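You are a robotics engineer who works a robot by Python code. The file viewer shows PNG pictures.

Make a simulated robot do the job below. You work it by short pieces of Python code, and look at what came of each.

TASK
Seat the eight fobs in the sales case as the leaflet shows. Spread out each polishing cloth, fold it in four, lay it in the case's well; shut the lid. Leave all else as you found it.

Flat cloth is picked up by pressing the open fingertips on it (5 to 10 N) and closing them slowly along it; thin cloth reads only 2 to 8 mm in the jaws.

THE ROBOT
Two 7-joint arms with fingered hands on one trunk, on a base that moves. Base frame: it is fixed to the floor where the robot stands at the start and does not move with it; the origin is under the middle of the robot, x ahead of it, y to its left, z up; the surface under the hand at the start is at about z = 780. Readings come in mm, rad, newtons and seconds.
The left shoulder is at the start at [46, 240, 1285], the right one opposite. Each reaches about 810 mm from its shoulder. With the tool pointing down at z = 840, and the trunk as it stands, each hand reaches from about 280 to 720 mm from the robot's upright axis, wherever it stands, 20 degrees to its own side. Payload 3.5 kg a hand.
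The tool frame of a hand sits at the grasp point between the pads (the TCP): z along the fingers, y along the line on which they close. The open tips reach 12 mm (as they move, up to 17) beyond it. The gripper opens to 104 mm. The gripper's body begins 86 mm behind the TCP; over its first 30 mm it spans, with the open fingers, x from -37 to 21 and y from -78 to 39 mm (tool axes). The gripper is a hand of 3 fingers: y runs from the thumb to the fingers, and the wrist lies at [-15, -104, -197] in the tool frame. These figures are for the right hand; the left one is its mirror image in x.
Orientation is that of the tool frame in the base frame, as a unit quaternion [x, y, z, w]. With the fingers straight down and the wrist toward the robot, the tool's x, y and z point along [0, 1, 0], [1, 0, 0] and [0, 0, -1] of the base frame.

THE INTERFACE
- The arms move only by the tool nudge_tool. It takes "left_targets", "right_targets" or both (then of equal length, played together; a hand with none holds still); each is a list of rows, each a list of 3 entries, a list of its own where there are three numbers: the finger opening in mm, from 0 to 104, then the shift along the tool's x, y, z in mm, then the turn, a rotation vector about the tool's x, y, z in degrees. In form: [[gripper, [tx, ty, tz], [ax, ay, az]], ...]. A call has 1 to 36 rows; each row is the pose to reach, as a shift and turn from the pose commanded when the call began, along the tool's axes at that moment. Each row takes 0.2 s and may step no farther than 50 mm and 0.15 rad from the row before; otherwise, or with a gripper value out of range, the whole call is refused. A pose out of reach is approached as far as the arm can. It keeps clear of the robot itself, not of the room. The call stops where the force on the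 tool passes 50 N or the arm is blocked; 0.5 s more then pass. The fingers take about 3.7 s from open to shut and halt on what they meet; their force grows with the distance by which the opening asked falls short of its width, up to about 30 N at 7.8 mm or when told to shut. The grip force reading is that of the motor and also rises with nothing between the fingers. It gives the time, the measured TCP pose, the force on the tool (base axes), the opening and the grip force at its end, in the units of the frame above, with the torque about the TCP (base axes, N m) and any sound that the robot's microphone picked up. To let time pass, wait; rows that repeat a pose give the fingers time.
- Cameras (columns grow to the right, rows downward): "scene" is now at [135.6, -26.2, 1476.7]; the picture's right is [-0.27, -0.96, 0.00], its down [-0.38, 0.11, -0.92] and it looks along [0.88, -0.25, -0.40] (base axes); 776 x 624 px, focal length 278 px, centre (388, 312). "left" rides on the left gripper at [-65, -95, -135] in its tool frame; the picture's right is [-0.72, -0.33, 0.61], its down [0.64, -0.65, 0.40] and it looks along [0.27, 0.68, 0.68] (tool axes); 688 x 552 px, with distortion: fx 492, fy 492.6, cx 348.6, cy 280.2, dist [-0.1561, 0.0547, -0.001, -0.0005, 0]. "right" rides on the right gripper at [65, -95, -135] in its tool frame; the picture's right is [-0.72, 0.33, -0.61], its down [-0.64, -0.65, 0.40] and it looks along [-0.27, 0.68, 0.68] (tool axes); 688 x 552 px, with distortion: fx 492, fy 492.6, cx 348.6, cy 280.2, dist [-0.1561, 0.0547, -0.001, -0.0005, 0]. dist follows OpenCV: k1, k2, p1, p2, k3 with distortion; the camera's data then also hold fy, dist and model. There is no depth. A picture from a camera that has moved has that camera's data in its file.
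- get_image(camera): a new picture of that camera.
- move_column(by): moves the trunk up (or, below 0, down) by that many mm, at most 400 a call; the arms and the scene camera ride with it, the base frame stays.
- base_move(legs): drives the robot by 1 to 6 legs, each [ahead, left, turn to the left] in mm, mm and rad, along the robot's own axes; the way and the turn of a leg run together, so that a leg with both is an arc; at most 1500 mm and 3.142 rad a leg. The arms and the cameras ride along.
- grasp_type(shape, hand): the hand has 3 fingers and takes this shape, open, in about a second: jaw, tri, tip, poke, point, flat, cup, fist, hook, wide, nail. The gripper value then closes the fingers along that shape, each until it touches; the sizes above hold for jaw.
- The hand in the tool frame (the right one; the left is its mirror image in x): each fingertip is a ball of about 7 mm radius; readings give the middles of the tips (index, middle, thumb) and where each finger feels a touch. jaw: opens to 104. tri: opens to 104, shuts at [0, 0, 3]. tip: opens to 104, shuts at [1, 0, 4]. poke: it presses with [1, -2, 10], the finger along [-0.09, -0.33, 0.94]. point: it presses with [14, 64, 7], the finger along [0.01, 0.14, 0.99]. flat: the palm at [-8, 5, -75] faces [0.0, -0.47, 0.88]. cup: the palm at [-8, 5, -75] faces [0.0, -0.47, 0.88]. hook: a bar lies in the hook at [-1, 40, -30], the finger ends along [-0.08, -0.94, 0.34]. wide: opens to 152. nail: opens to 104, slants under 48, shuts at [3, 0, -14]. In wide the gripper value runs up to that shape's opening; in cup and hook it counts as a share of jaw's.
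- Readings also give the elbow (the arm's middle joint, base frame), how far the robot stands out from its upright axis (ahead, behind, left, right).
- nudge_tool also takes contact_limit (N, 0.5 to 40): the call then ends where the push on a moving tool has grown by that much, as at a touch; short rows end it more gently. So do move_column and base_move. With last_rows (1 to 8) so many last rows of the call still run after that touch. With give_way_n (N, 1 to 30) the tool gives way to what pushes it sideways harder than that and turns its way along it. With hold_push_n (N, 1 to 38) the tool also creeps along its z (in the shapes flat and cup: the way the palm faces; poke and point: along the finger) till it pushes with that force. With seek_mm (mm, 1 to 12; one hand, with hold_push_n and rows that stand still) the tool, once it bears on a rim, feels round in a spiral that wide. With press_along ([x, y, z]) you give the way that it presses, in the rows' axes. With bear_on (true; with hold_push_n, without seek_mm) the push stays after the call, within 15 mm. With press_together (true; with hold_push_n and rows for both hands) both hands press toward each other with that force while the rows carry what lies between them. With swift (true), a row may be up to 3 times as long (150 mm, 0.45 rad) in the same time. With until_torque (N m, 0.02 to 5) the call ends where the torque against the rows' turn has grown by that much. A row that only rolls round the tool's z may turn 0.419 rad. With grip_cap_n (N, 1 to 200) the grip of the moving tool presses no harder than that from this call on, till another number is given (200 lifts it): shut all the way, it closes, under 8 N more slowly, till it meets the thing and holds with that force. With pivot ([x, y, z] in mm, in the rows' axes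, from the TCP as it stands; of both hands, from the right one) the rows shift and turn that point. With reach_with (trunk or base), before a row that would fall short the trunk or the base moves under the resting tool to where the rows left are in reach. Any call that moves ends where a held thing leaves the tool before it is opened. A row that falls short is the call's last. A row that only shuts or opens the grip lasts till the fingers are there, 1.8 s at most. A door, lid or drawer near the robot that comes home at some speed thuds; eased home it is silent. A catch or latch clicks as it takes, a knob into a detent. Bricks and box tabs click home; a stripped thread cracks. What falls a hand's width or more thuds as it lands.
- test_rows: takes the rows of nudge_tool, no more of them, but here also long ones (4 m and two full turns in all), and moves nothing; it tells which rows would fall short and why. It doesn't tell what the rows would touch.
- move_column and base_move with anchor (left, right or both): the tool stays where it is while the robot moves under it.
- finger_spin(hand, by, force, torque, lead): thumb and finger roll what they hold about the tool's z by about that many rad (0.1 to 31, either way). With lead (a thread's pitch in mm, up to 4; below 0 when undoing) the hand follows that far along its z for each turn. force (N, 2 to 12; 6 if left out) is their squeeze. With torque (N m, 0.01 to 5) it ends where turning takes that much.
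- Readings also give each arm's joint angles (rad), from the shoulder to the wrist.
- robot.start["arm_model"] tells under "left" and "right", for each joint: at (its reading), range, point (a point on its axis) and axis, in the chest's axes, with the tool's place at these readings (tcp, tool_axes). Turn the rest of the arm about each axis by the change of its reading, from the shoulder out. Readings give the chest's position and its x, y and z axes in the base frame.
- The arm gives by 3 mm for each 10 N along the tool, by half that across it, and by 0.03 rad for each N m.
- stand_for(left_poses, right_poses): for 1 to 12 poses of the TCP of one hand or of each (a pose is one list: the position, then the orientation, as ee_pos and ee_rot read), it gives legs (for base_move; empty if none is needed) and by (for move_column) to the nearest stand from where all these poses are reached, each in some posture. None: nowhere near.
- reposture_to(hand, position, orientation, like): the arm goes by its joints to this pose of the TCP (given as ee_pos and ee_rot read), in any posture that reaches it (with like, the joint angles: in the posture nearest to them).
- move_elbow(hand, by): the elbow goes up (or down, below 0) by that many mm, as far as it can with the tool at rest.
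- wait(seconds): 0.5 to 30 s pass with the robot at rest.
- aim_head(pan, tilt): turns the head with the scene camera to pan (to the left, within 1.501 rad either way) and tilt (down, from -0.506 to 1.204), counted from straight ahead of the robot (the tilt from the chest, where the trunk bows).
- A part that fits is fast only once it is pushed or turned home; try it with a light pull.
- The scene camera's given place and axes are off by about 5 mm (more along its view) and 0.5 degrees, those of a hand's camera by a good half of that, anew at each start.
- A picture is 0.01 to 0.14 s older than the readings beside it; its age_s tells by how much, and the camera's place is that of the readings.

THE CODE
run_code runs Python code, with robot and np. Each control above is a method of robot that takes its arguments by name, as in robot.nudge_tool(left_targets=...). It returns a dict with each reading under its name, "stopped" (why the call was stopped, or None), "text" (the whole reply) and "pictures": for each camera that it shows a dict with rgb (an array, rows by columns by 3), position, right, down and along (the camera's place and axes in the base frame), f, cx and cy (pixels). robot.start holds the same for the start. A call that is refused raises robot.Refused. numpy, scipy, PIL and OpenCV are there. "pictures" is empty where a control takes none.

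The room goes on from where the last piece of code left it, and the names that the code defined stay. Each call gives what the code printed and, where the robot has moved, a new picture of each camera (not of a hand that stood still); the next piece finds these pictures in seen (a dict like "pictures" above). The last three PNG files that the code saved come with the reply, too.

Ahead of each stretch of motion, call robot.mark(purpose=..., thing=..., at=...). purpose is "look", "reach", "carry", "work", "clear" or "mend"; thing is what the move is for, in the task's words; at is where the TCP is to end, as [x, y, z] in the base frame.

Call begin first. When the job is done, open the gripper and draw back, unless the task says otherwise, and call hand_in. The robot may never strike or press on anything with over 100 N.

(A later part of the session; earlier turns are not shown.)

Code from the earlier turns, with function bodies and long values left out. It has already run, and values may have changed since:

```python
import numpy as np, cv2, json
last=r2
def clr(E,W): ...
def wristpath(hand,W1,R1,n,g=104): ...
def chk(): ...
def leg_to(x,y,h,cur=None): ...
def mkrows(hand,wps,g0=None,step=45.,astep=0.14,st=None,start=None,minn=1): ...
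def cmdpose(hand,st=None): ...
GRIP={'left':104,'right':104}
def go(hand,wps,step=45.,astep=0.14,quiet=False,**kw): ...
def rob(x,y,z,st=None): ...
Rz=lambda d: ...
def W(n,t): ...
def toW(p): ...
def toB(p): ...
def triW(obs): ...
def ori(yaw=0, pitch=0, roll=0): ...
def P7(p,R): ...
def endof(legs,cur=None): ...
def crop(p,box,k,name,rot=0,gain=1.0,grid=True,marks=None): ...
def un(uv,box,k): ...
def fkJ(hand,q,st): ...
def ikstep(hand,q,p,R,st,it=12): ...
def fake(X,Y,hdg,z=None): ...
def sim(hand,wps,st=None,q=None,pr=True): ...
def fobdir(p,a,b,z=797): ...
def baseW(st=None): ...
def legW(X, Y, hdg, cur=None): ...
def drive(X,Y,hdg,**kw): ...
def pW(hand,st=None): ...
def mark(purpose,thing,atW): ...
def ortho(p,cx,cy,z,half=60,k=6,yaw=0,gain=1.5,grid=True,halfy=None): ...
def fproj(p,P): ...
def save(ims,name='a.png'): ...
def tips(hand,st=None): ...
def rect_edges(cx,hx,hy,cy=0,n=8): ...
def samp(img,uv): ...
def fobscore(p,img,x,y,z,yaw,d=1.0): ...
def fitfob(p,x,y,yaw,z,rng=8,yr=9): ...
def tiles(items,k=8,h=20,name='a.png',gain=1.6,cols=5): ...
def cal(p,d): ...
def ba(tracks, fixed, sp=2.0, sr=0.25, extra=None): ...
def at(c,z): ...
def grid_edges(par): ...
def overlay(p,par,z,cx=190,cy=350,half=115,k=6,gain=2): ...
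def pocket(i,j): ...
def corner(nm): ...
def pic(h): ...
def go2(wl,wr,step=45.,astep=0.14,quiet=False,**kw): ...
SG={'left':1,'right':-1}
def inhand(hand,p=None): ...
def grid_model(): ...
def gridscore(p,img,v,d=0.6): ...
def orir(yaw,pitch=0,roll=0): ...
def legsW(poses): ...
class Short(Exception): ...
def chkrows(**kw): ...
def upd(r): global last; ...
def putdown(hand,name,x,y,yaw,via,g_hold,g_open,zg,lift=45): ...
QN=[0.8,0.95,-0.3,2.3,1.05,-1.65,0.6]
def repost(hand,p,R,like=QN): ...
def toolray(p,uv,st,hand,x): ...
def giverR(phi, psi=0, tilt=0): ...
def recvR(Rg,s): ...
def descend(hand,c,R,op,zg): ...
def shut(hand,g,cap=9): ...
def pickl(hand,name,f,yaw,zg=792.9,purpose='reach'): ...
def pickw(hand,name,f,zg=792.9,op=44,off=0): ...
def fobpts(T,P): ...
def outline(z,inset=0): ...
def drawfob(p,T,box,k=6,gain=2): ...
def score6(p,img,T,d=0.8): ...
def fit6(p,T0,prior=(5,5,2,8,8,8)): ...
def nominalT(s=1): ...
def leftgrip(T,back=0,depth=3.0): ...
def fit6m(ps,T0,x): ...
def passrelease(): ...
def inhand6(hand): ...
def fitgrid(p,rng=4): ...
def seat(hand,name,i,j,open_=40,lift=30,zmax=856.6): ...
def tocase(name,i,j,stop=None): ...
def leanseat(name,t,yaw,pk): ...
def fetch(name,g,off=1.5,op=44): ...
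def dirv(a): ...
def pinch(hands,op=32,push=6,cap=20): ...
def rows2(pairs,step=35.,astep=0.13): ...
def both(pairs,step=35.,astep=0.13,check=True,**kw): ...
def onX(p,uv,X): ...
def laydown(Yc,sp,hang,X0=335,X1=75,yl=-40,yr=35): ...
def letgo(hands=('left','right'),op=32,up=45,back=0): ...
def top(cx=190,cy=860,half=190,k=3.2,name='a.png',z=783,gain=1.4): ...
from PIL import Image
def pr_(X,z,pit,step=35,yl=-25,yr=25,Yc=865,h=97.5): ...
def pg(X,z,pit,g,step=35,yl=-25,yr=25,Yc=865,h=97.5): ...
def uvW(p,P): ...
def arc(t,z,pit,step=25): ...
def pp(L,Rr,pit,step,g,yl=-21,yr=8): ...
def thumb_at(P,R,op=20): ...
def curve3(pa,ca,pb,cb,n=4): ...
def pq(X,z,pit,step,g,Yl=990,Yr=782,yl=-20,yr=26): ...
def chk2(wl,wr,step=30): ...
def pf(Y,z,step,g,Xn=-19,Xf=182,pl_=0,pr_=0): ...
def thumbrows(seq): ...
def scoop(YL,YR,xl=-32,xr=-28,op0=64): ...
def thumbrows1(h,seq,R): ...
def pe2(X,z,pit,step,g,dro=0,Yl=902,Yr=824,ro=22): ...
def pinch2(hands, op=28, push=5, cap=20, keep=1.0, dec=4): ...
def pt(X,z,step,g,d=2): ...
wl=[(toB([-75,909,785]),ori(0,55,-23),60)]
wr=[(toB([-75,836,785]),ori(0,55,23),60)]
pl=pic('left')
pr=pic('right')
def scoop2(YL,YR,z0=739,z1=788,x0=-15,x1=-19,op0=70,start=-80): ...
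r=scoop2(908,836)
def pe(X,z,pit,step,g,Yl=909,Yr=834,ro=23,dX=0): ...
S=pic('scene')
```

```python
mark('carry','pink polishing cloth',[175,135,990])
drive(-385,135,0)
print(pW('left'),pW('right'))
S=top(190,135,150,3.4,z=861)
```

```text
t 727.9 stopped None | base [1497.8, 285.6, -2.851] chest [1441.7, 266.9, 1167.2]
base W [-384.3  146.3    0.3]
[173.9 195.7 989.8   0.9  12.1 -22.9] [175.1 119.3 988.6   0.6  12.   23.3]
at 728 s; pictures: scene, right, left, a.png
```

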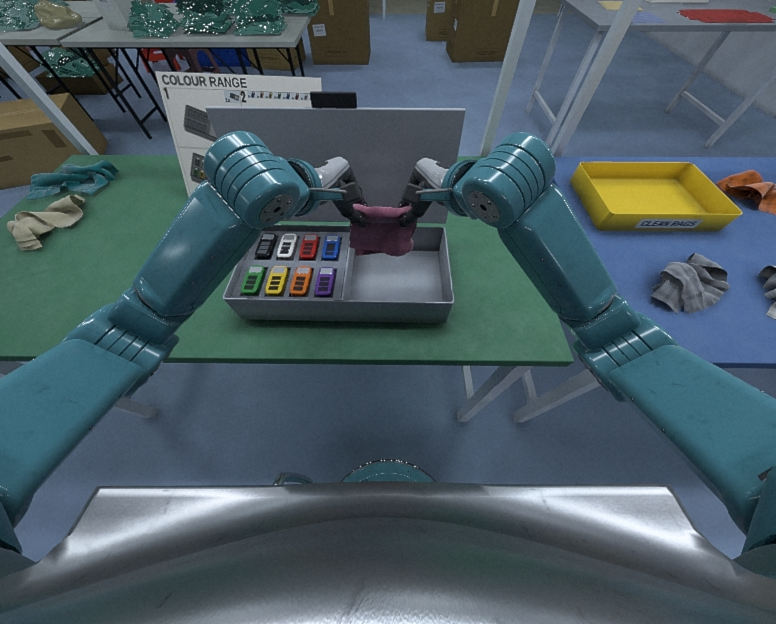

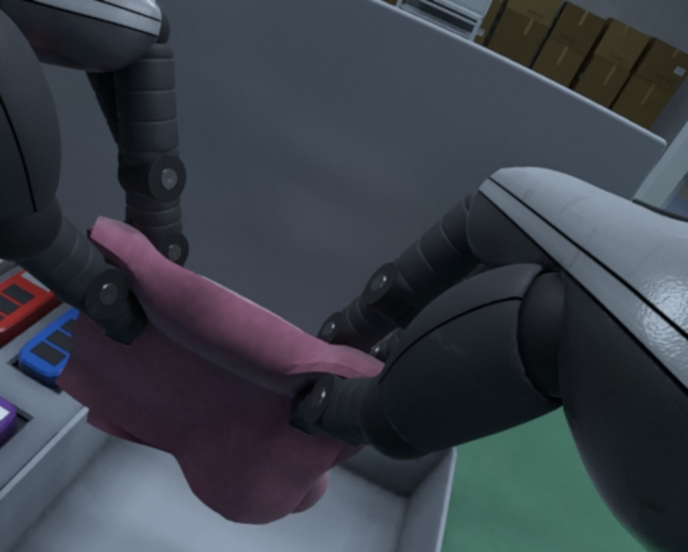

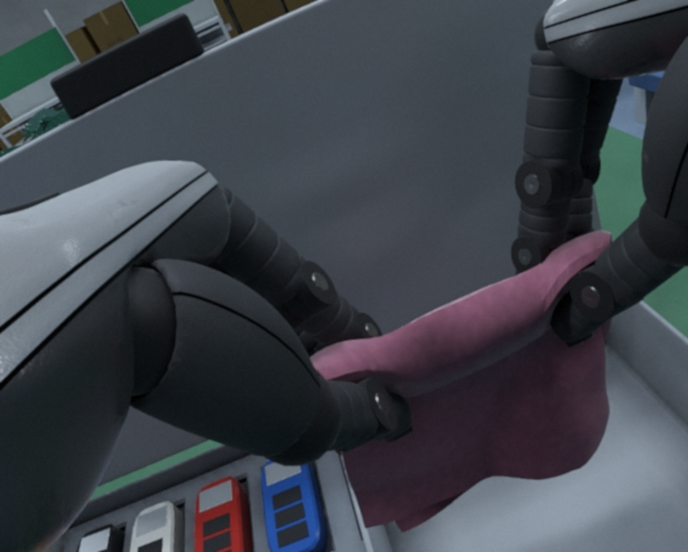

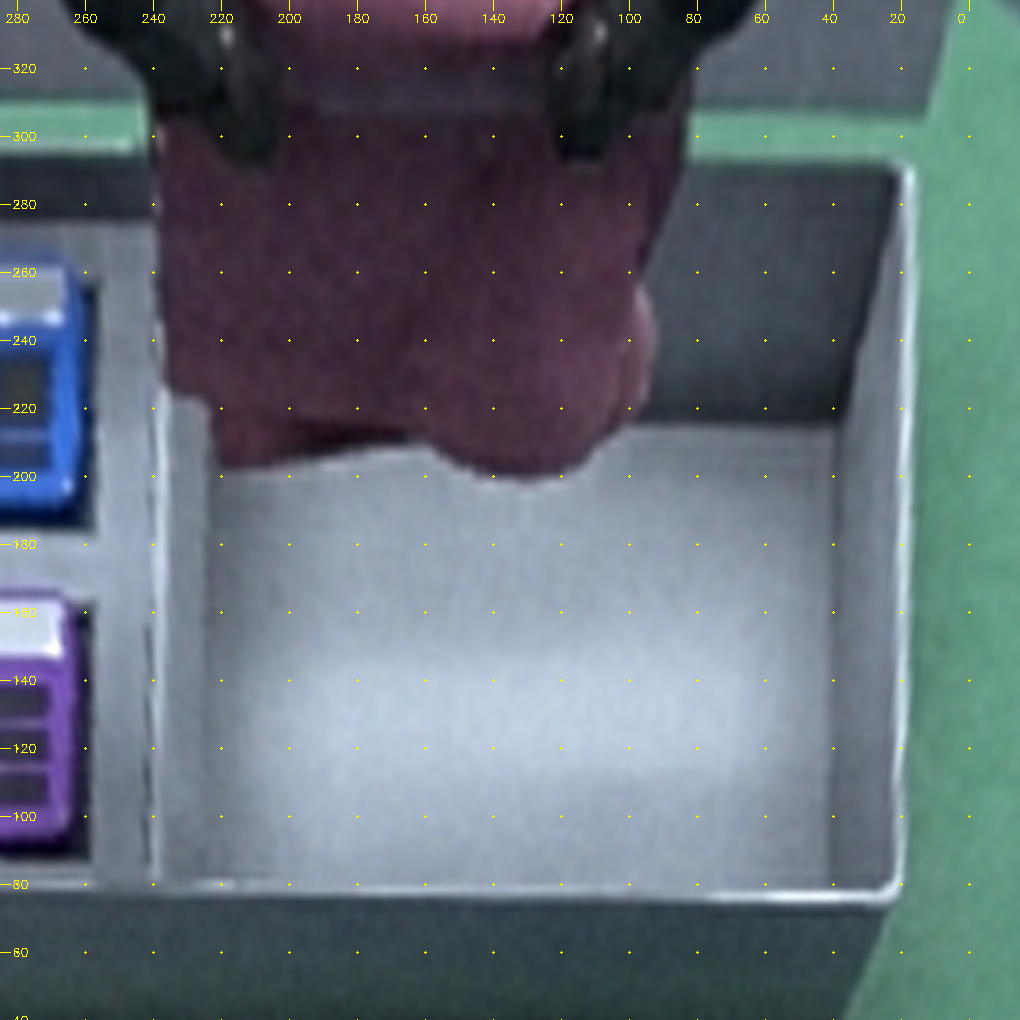

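```python
def pw(X,z,pit,step,g,Yc=131,sp=76,ro=19): return (np.array([X,Yc+sp/2,z],float),ori(0,pit,-ro),np.array([X,Yc-sp/2,z],float),ori(0,pit,ro),step,g)
mark('carry','pink polishing cloth',[166,131,806])
both([pw(246,935,15,30,0),pw(250,892,15,18,0)])
S=top(190,135,150,3.4,z=861,name='b.png')
both([pw(245,882,15,10,0),pw(222,870,14,12,0),pw(190,838,11,14,0),pw(167,806,8,12,0)],contact_limit=8)
S=top(190,135,150,3.4,z=795)
```

```text
left [249.9 168.9 892.5   0.1  14.9 -19.2] gap 0.0 F [ 0.2 -1.7 -0.1] q [0.951, 0.253, -0.862, 1.578, 0.25, -1.089, 1.004]
right [249.5  93.  893.    0.1  14.9  19.1] gap 0.0 F [-0.2  0.4  1.3] q [0.866, 0.305, -0.731, 1.648, 0.281, -1.101, 0.888]
left [167.1 169.3 806.    0.1   8.1 -18.9] gap 0.0 F [ 1.3 -2.3  1.2] q [0.74, 0.326, -0.937, 1.731, 0.162, -1.115, 1.119]
right [168.1  93.8 809.4   0.1   8.8  19.1] gap 0.0 F [1.9 1.2 7.4] q [0.63, 0.37, -0.778, 1.803, 0.187, -1.105, 0.984]
at 736 s; pictures: scene, right, left, b.png, a.png
```

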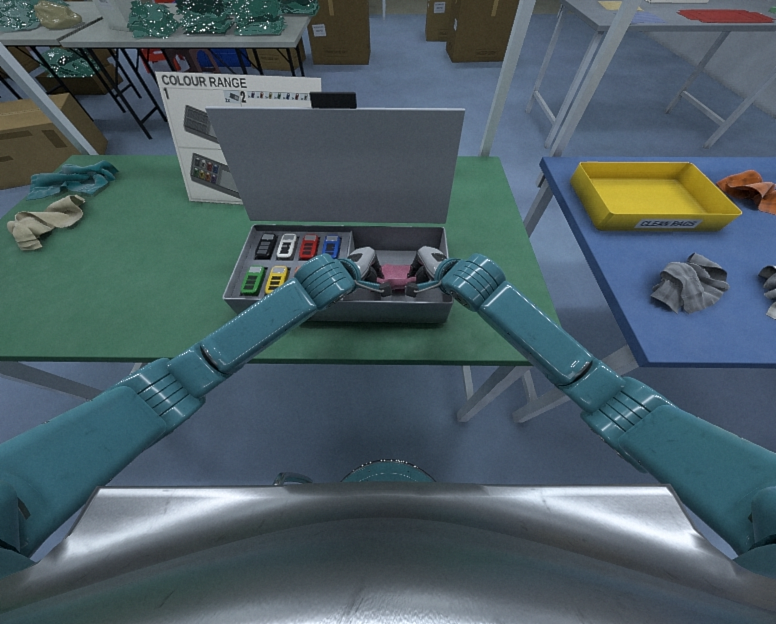

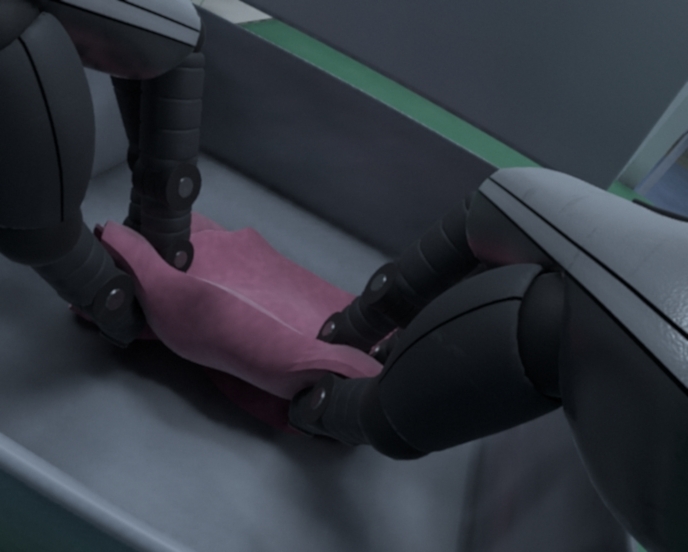

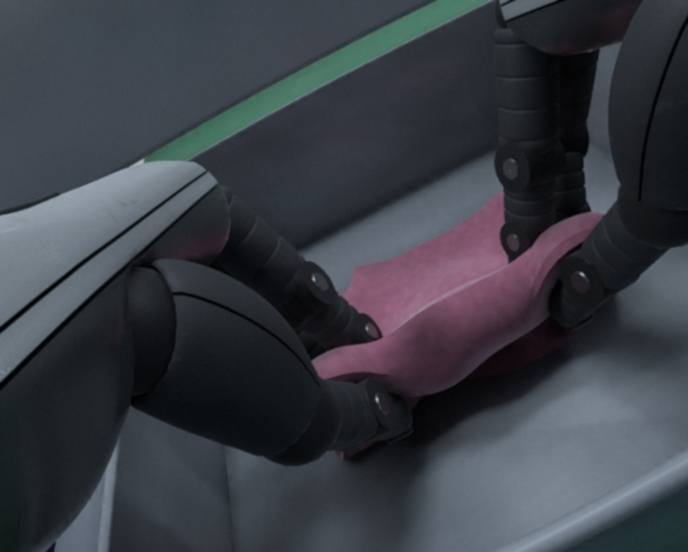

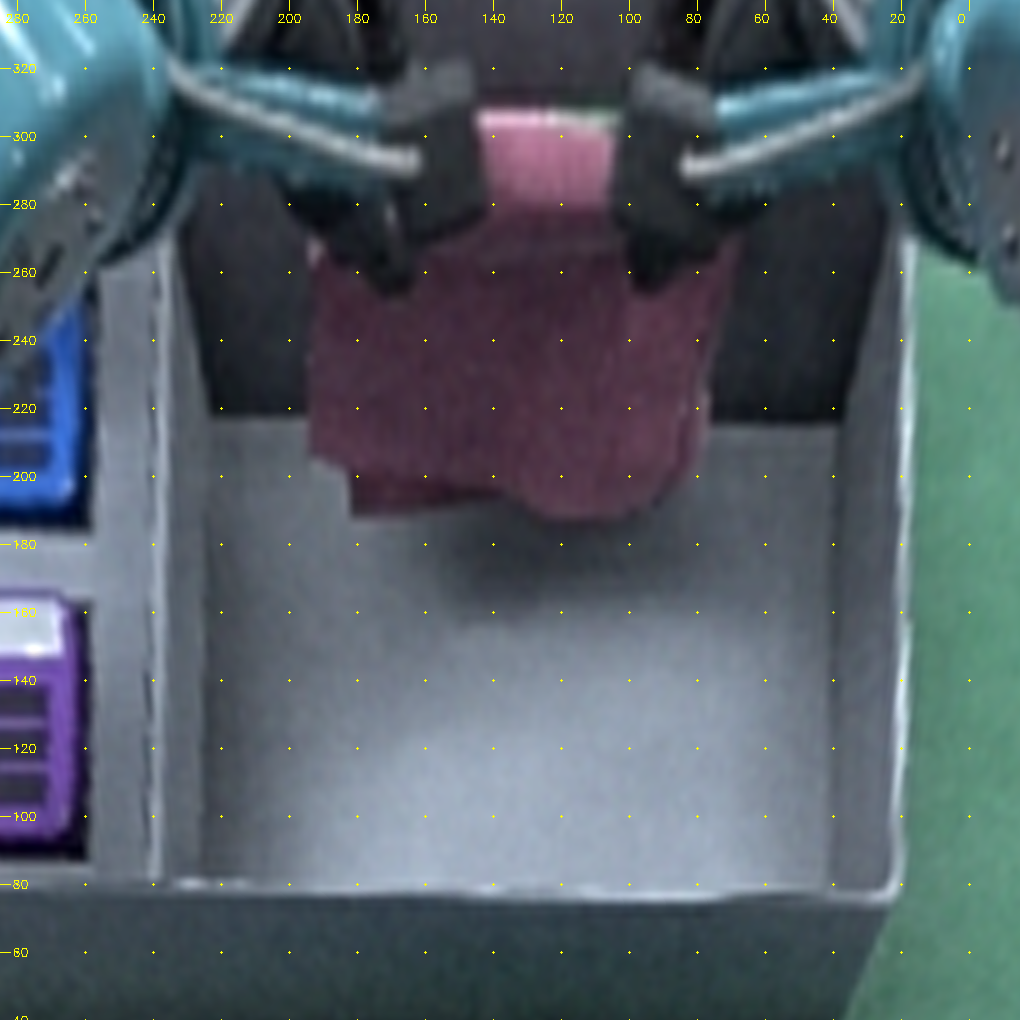

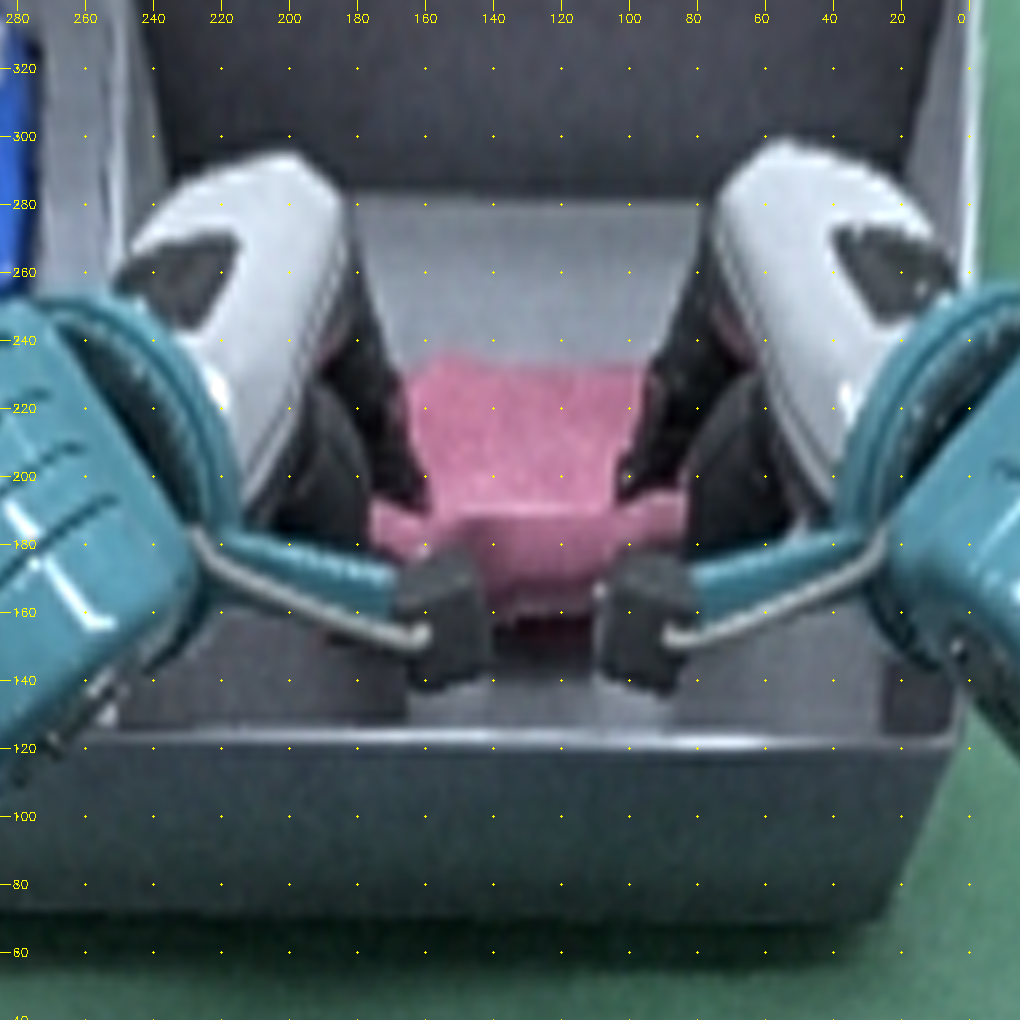

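```python
pl=pic('left');pr=pic('right');crop(pl,(300,160,640,500),3,'a.png',gain=2.6);crop(pr,(50,170,400,470),3,'b.png',gain=2.6)
```

```text
at 736 s; pictures: a.png, b.png
```

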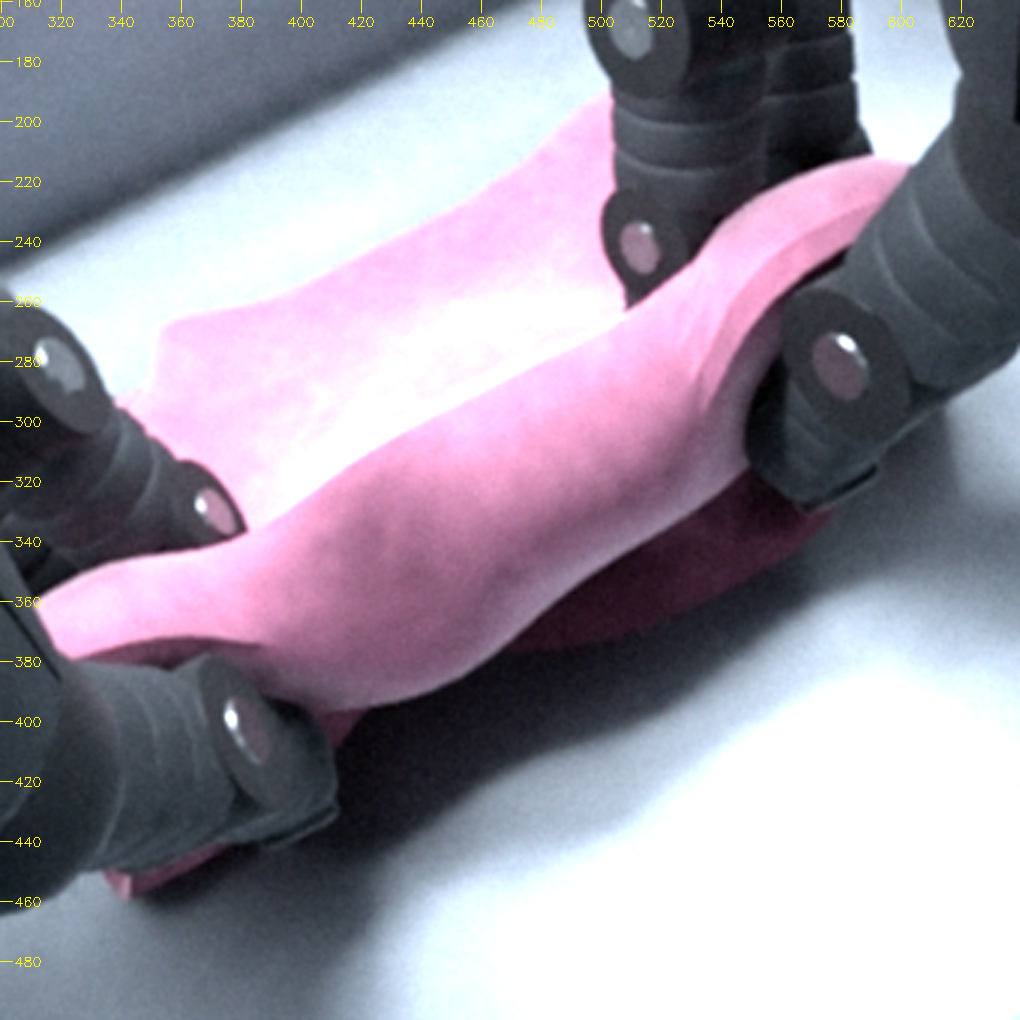

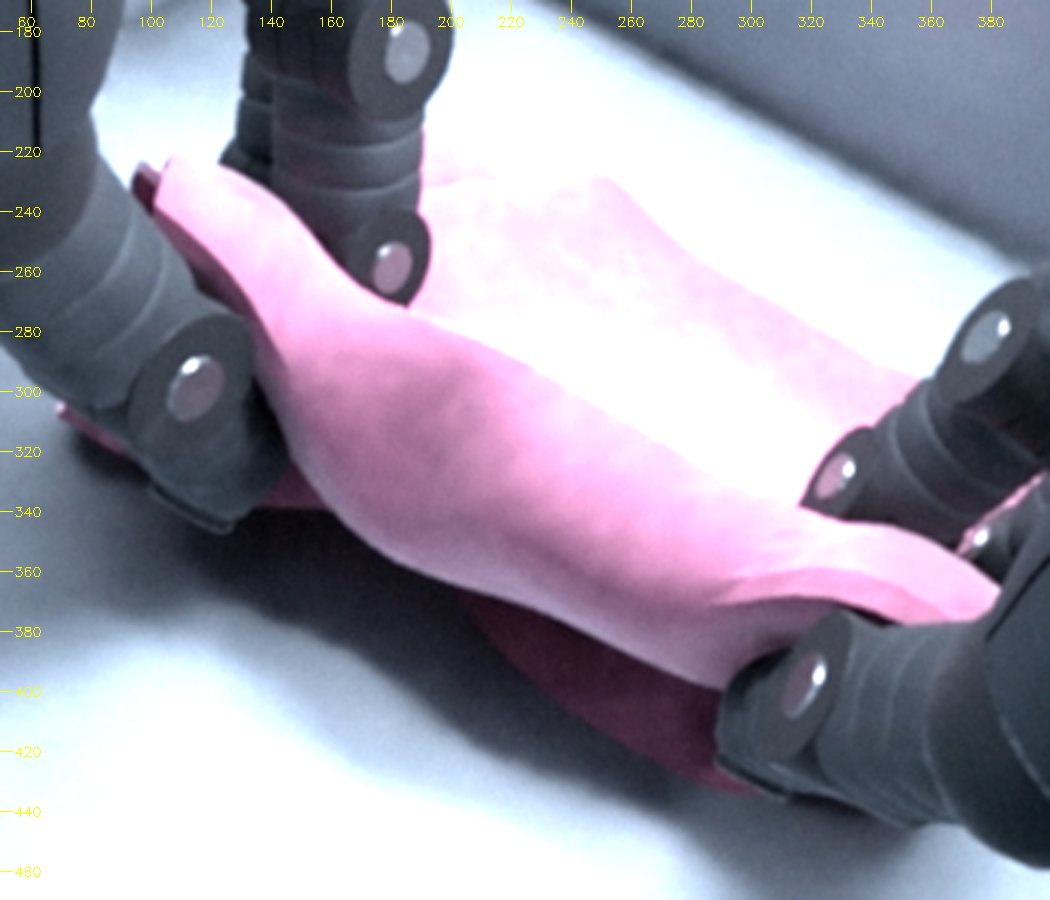

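```python
print(triW([(pl,(342,457)),(pr,(69,307))]))
_=curve3(pl,[(480,377),(510,372),(540,358),(565,343)],pr,[(204,368),(215,385),(235,402),(260,418),(285,430),(300,434)])
print('far',triW([(pl,(355,268)),(pr,(250,228))]))
print('top',triW([(pl,(600,212)),(pr,(383,366))]))
# lift a little and see how the lower half runs
mark('mend','pink polishing cloth',[185,131,850])
both([pw(172,830,6,12,0),pw(185,852,6,12,0)])
pl=pic('left');pr=pic('right');crop(pl,(300,200,640,540),3,'a.png',gain=2.6)
```

```text
(array([152.6, 190.1, 790.9]), [0.3, 0.3])
(480, 377) [167. 132. 774.] 0.0 [214. 383.]
(510, 372) [206. 109. 708.] 0.5 [260. 418.]
(540, 358) [161. 109. 776.] 1.3 [260. 418.]
(565, 343) [139. 109. 810.] 0.8 [260. 418.]
far (array([232.6, 155.5, 800.2]), [0.6, 0.6])
top (array([153.2,  84.4, 839.3]), [1.9, 1.9])
left [185.  168.8 851.   -0.    6.  -18.9] gap 0.0 F [ 0.7 -3.1 -0.7] q [0.848, 0.3, -0.888, 1.73, 0.293, -1.23, 1.059]
right [184.1  92.4 847.3  -0.1   5.4  19. ] gap 0.0 F [-0.6  1.2  1.5] q [0.756, 0.356, -0.757, 1.789, 0.319, -1.239, 0.96]
at 739 s; pictures: scene, right, left, a.png
```

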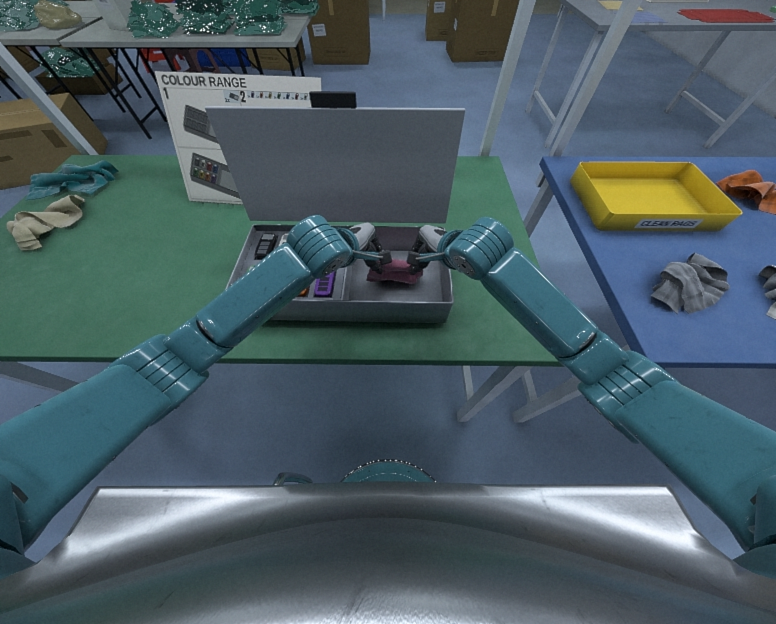

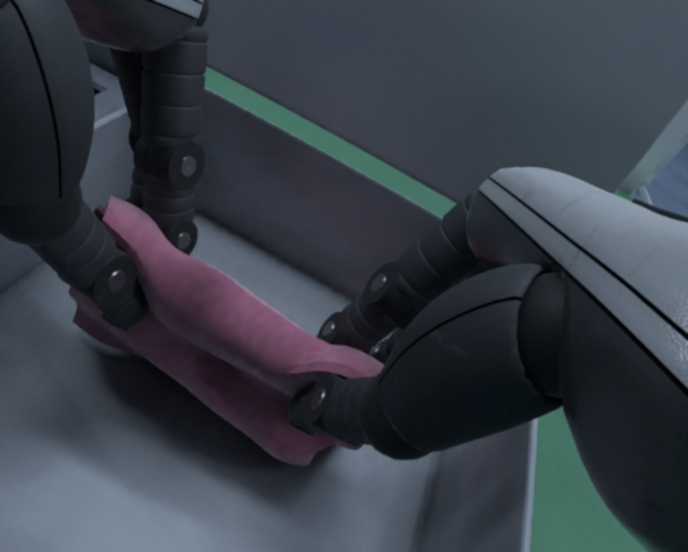

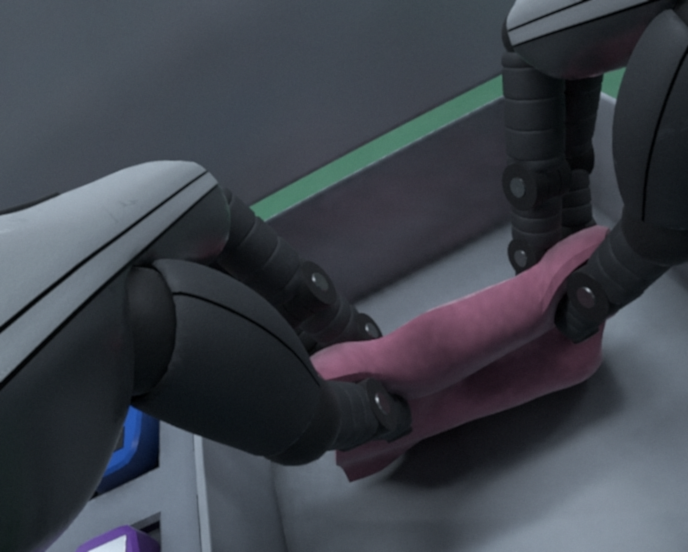

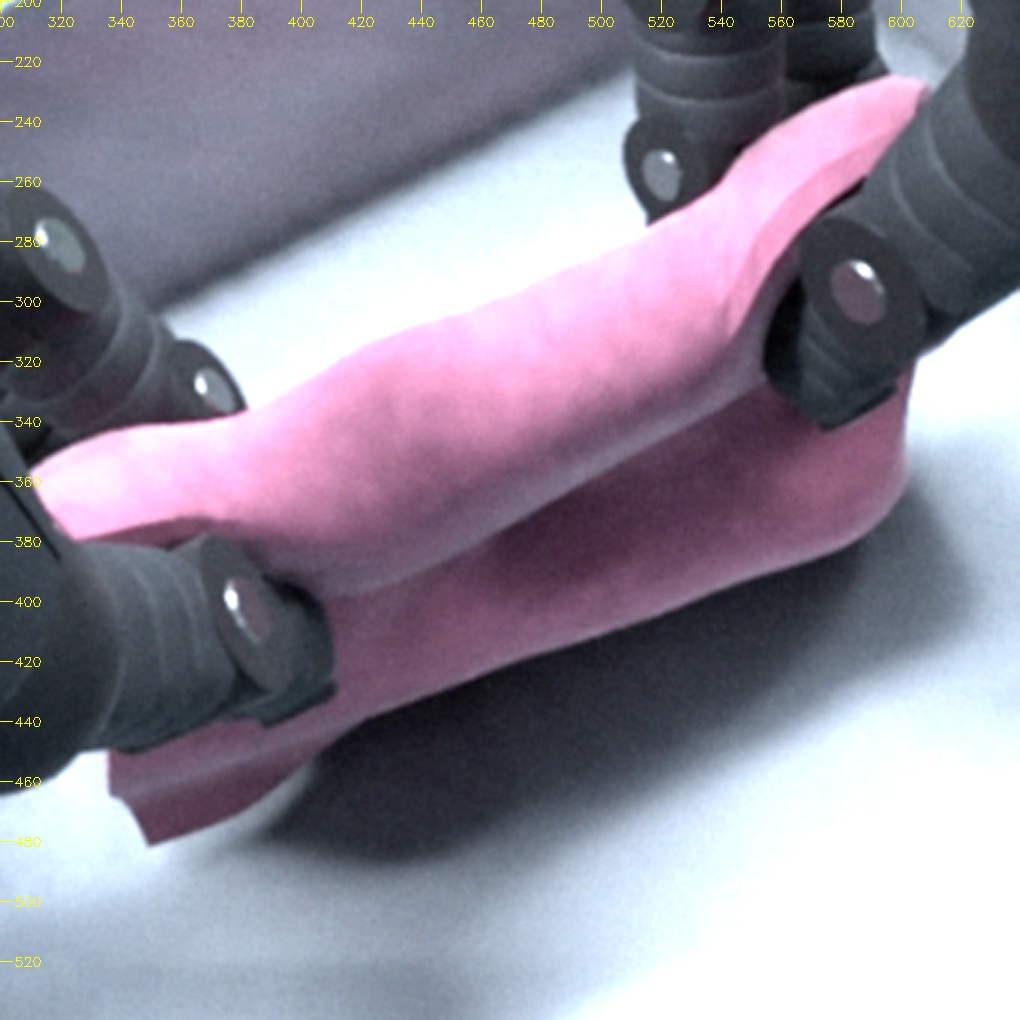

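```python
mark('mend','pink polishing cloth',[45,131,925])
both([pw(175,915,5,20,0),pw(150,965,5,25,0),pw(45,965,5,25,0),pw(45,925,0,15,0)])
S=pic('scene');crop(S,(330,230,470,350),7,'a.png',gain=1.8)
```

```text
left [ 45.7 169.2 925.1  -0.1   0.2 -19.2] gap 0.0 F [ 1.1 -1.4 -0.1] q [0.822, 0.344, -0.895, 2.299, 0.367, -1.773, 1.267]
right [ 45.5  93.5 924.9  -0.4  -0.2  19. ] gap 0.0 F [-0.8  0.2  1. ] q [0.712, 0.391, -0.745, 2.367, 0.379, -1.792, 1.162]
at 742 s; pictures: scene, right, left, a.png
```

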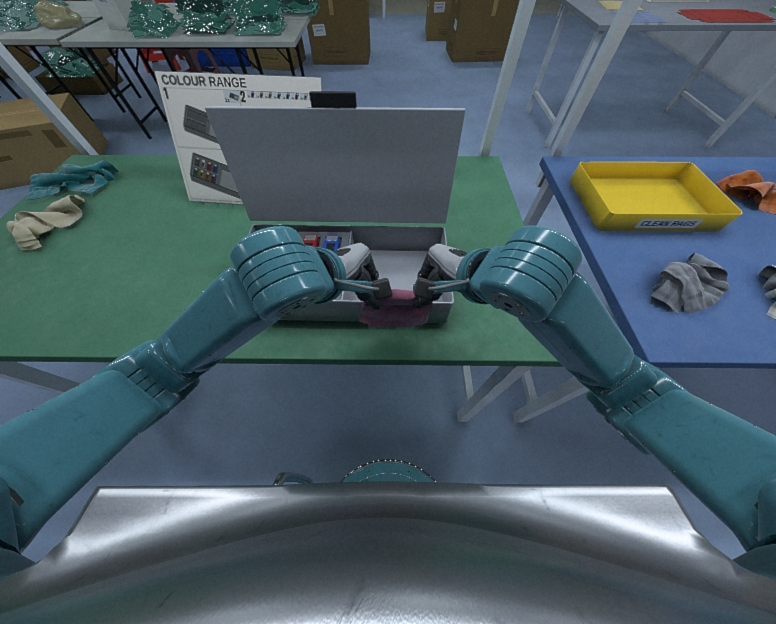

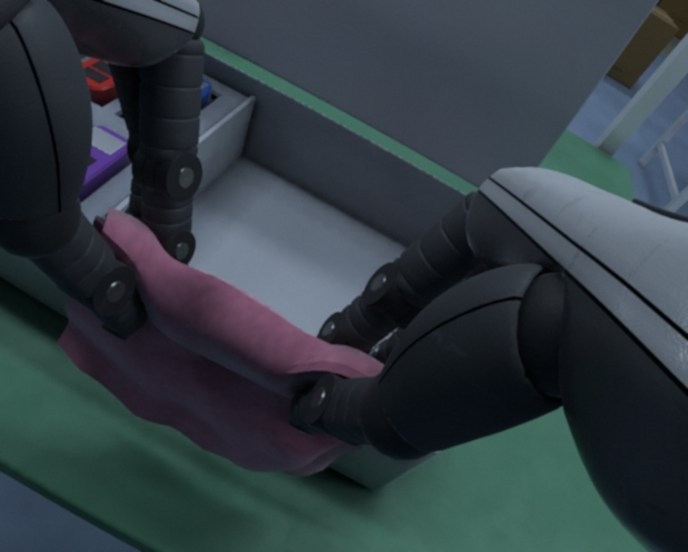

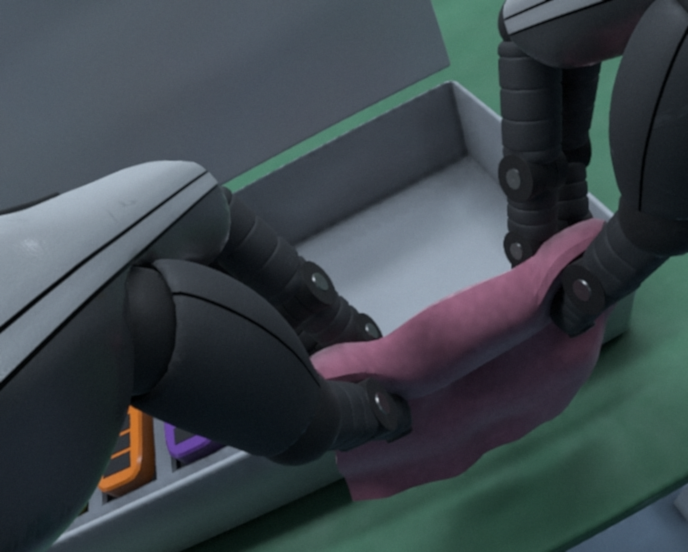

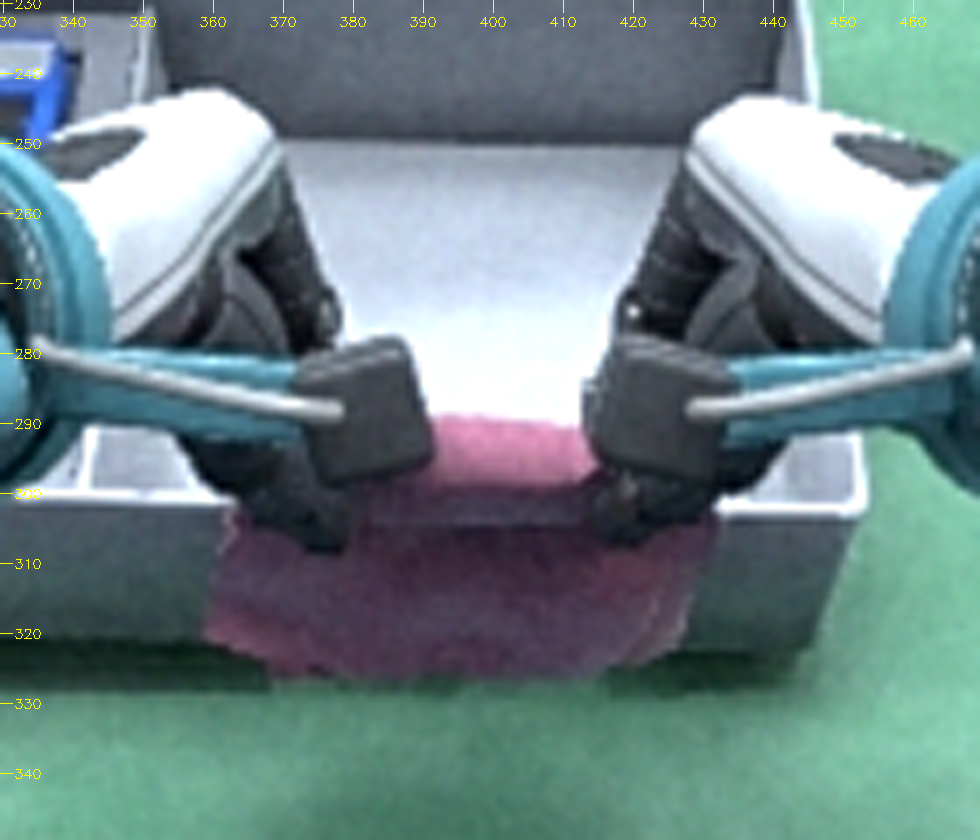

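```python
mark('carry','pink polishing cloth',[218,131,808])
both([pw(55,897,0,14,0),pw(110,892,0,14,0),pw(148,866,0,12,0),pw(168,832,0,12,0),pw(188,815,0,10,0),pw(218,810,-6,10,0)])
S=top(190,135,150,3.4,z=795)
```

```text
left [216.7 169.6 810.3  -0.   -6.  -18.9] gap 0.0 F [ 0.5 -2.7  0.3] q [0.96, 0.197, -0.871, 1.353, 0.513, -1.183, 0.918]
right [217.7  93.7 811.1   0.1  -5.8  19. ] gap 0.0 F [-1.7  0.8  2.1] q [0.881, 0.25, -0.74, 1.422, 0.506, -1.216, 0.822]
at 747 s; pictures: scene, right, left, a.png
```

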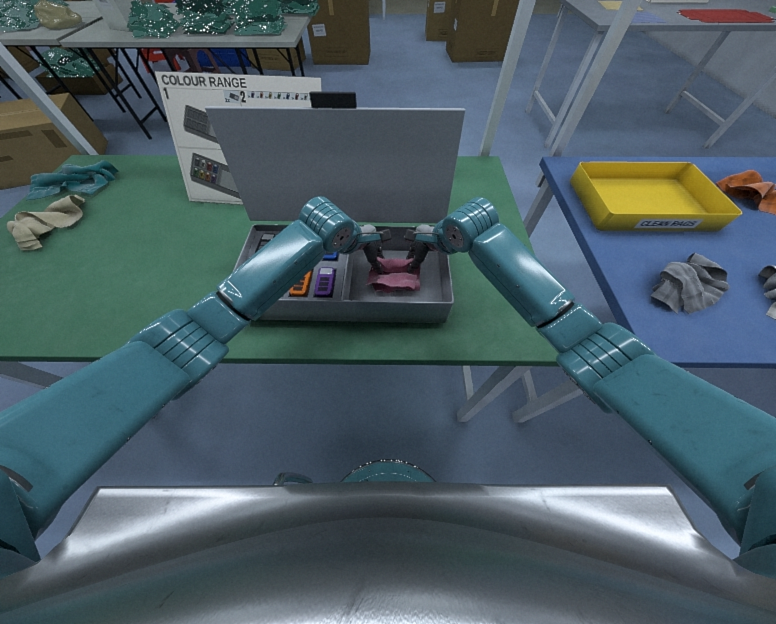

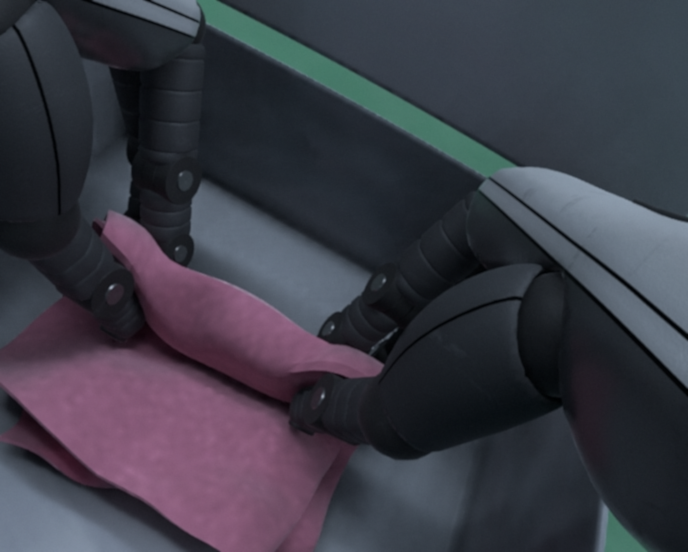

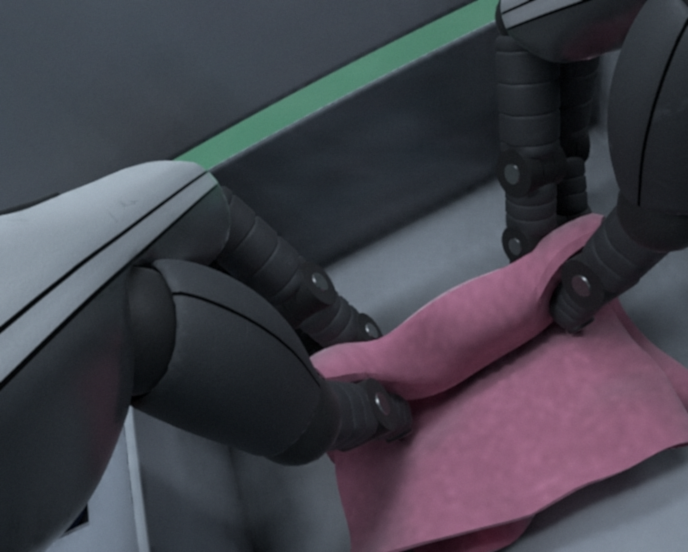

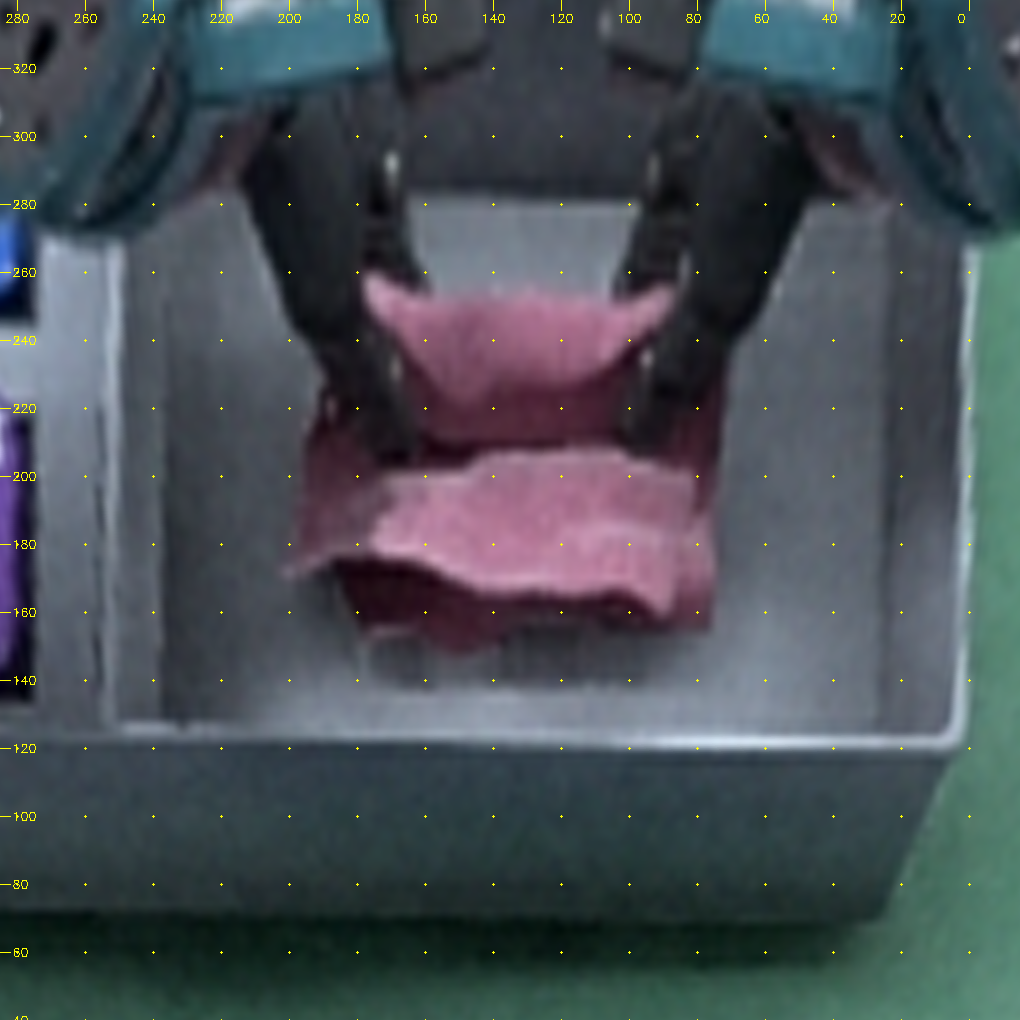

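```python
mark('clear','pink polishing cloth',[215,131,930])
both([pw(218,810,-6,10,18),pw(218,810,-6,10,18),pw(238,812,6,8,18),pw(250,822,16,8,18),pw(250,850,16,14,18),pw(200,935,8,25,24)])
S=top(190,135,150,3.4,z=795)
```

```text
left [200.8 169.  934.3   0.2   7.9 -19. ] gap 22.8 F [ 0.9 -0.7 -0.1] q [0.995, 0.278, -0.834, 1.782, 0.379, -1.389, 1.042]
right [199.9  93.  934.6   0.2   8.   18.7] gap 24.8 F [ 0.  -0.9  1. ] q [0.911, 0.33, -0.705, 1.852, 0.396, -1.412, 0.935]
at 750 s; pictures: scene, right, left, a.png
```

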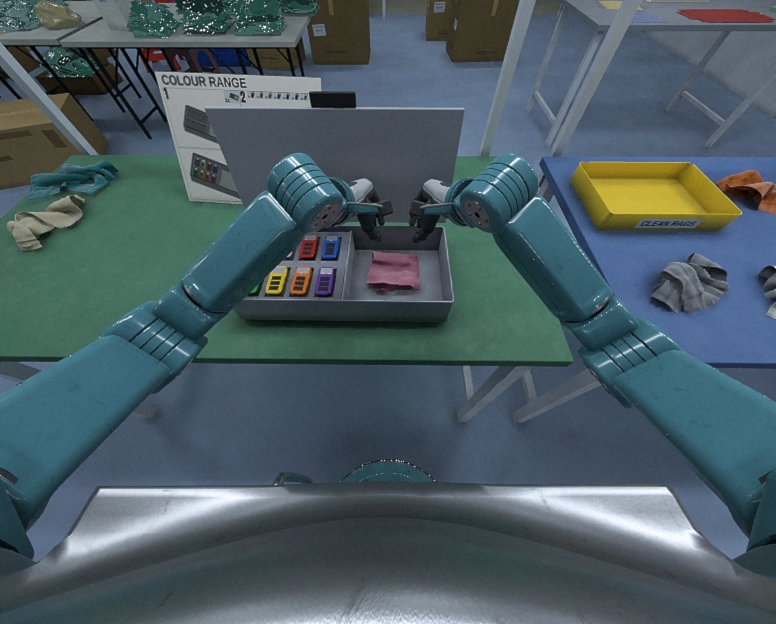

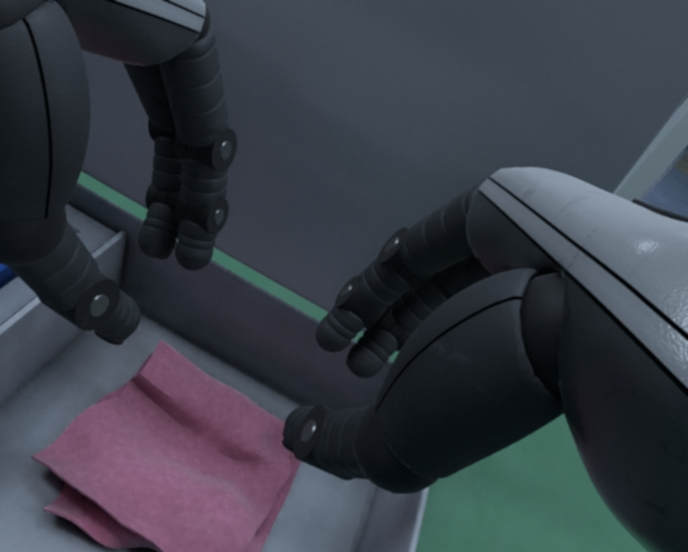

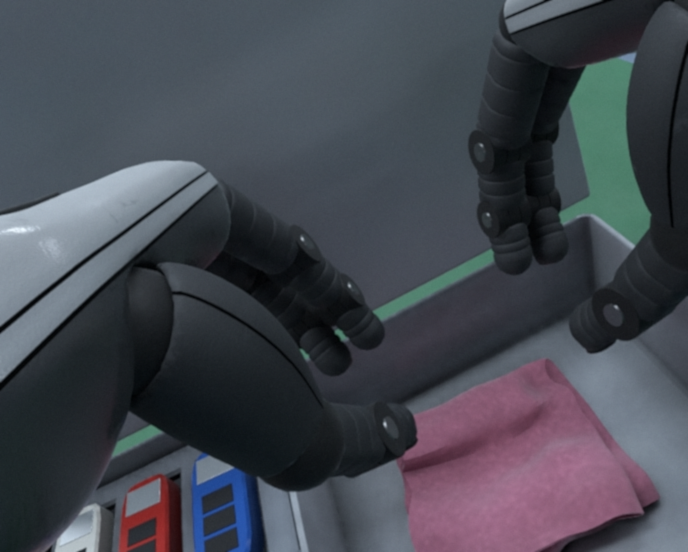

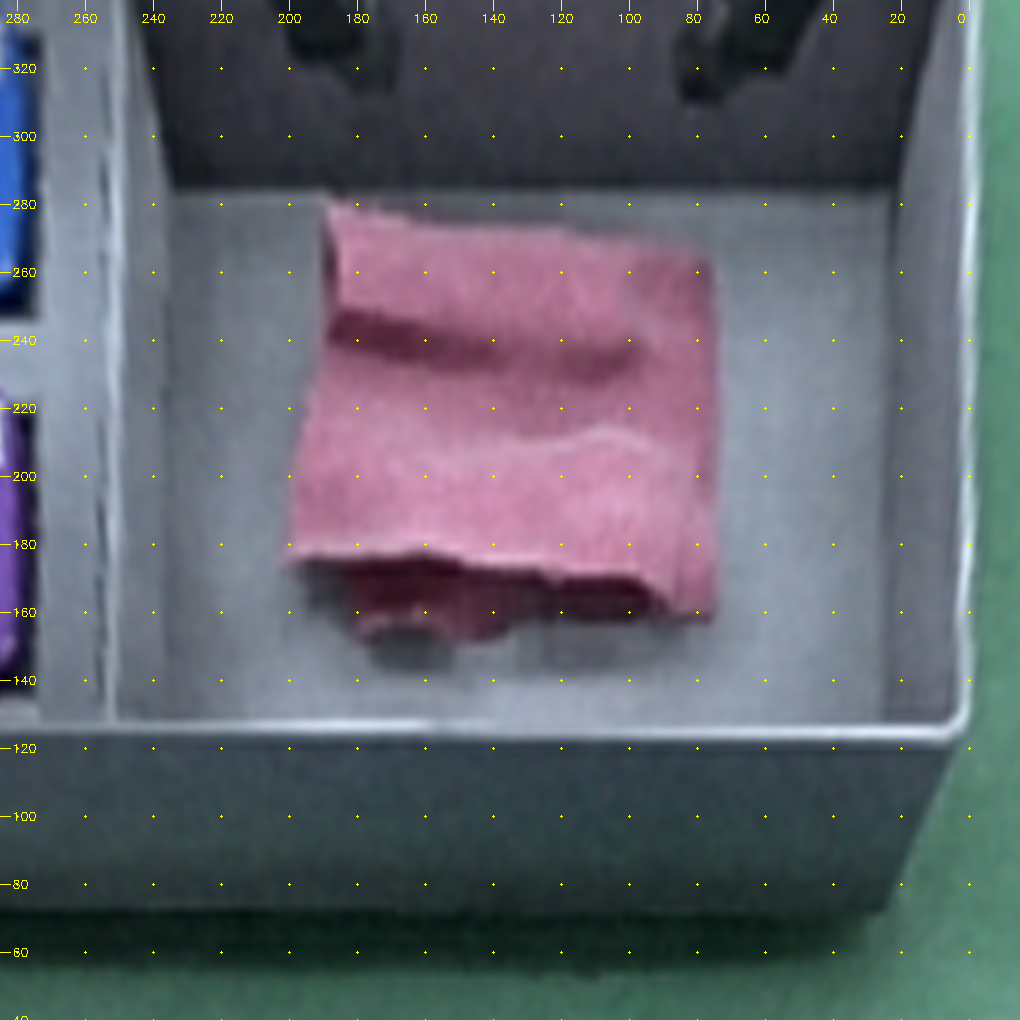

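```python
print(GRIP, baseW(), pW('left'), pW('right'))
```

```text
{'left': 24.0, 'right': 24.0} [-384.1  145.9    0.3] [200.8 169.  934.3   0.2   7.9 -19. ] [199.9  93.  934.6   0.2   8.   18.7]
at 750 s; pictures: none, as the robot has not moved
```

```python
print(QN, SG, last['left_joint angles'], last['right_joint angles'], last.keys())
S=pic('scene');Image.fromarray(S['rgb']).save('a.png')
```

```text
[0.8, 0.95, -0.3, 2.3, 1.05, -1.65, 0.6] {'left': 1, 'right': -1} [0.995, 0.278, -0.834, 1.782, 0.379, -1.389, 1.042] [0.911, 0.33, -0.705, 1.852, 0.396, -1.412, 0.935] dict_keys(['stopped', 'text', 'time', 'left_ee_pos', 'left_ee_rot', 'left_wrist_force', 'left_wrist_torque', 'left_finger_gap', 'left_grasp_force', 'left_shape', 'left_fingertips', 'left_joint angles', 'left_elbow', 'right_ee_pos', 'right_ee_rot', 'right_wrist_force', 'right_wrist_torque', 'right_finger_gap', 'right_grasp_force', 'right_shape', 'right_fingertips', 'right_joint angles', 'right_elbow', "left joints allow a turn about the tool's z of", "right joints allow a turn about the tool's z of", 'trunk travel left (down, up)', 'robot x, y, heading', 'stands out', 'chest position', 'chest axes', 'head pan, tilt', 'pictures'])
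at 750 s; pictures: a.png
```

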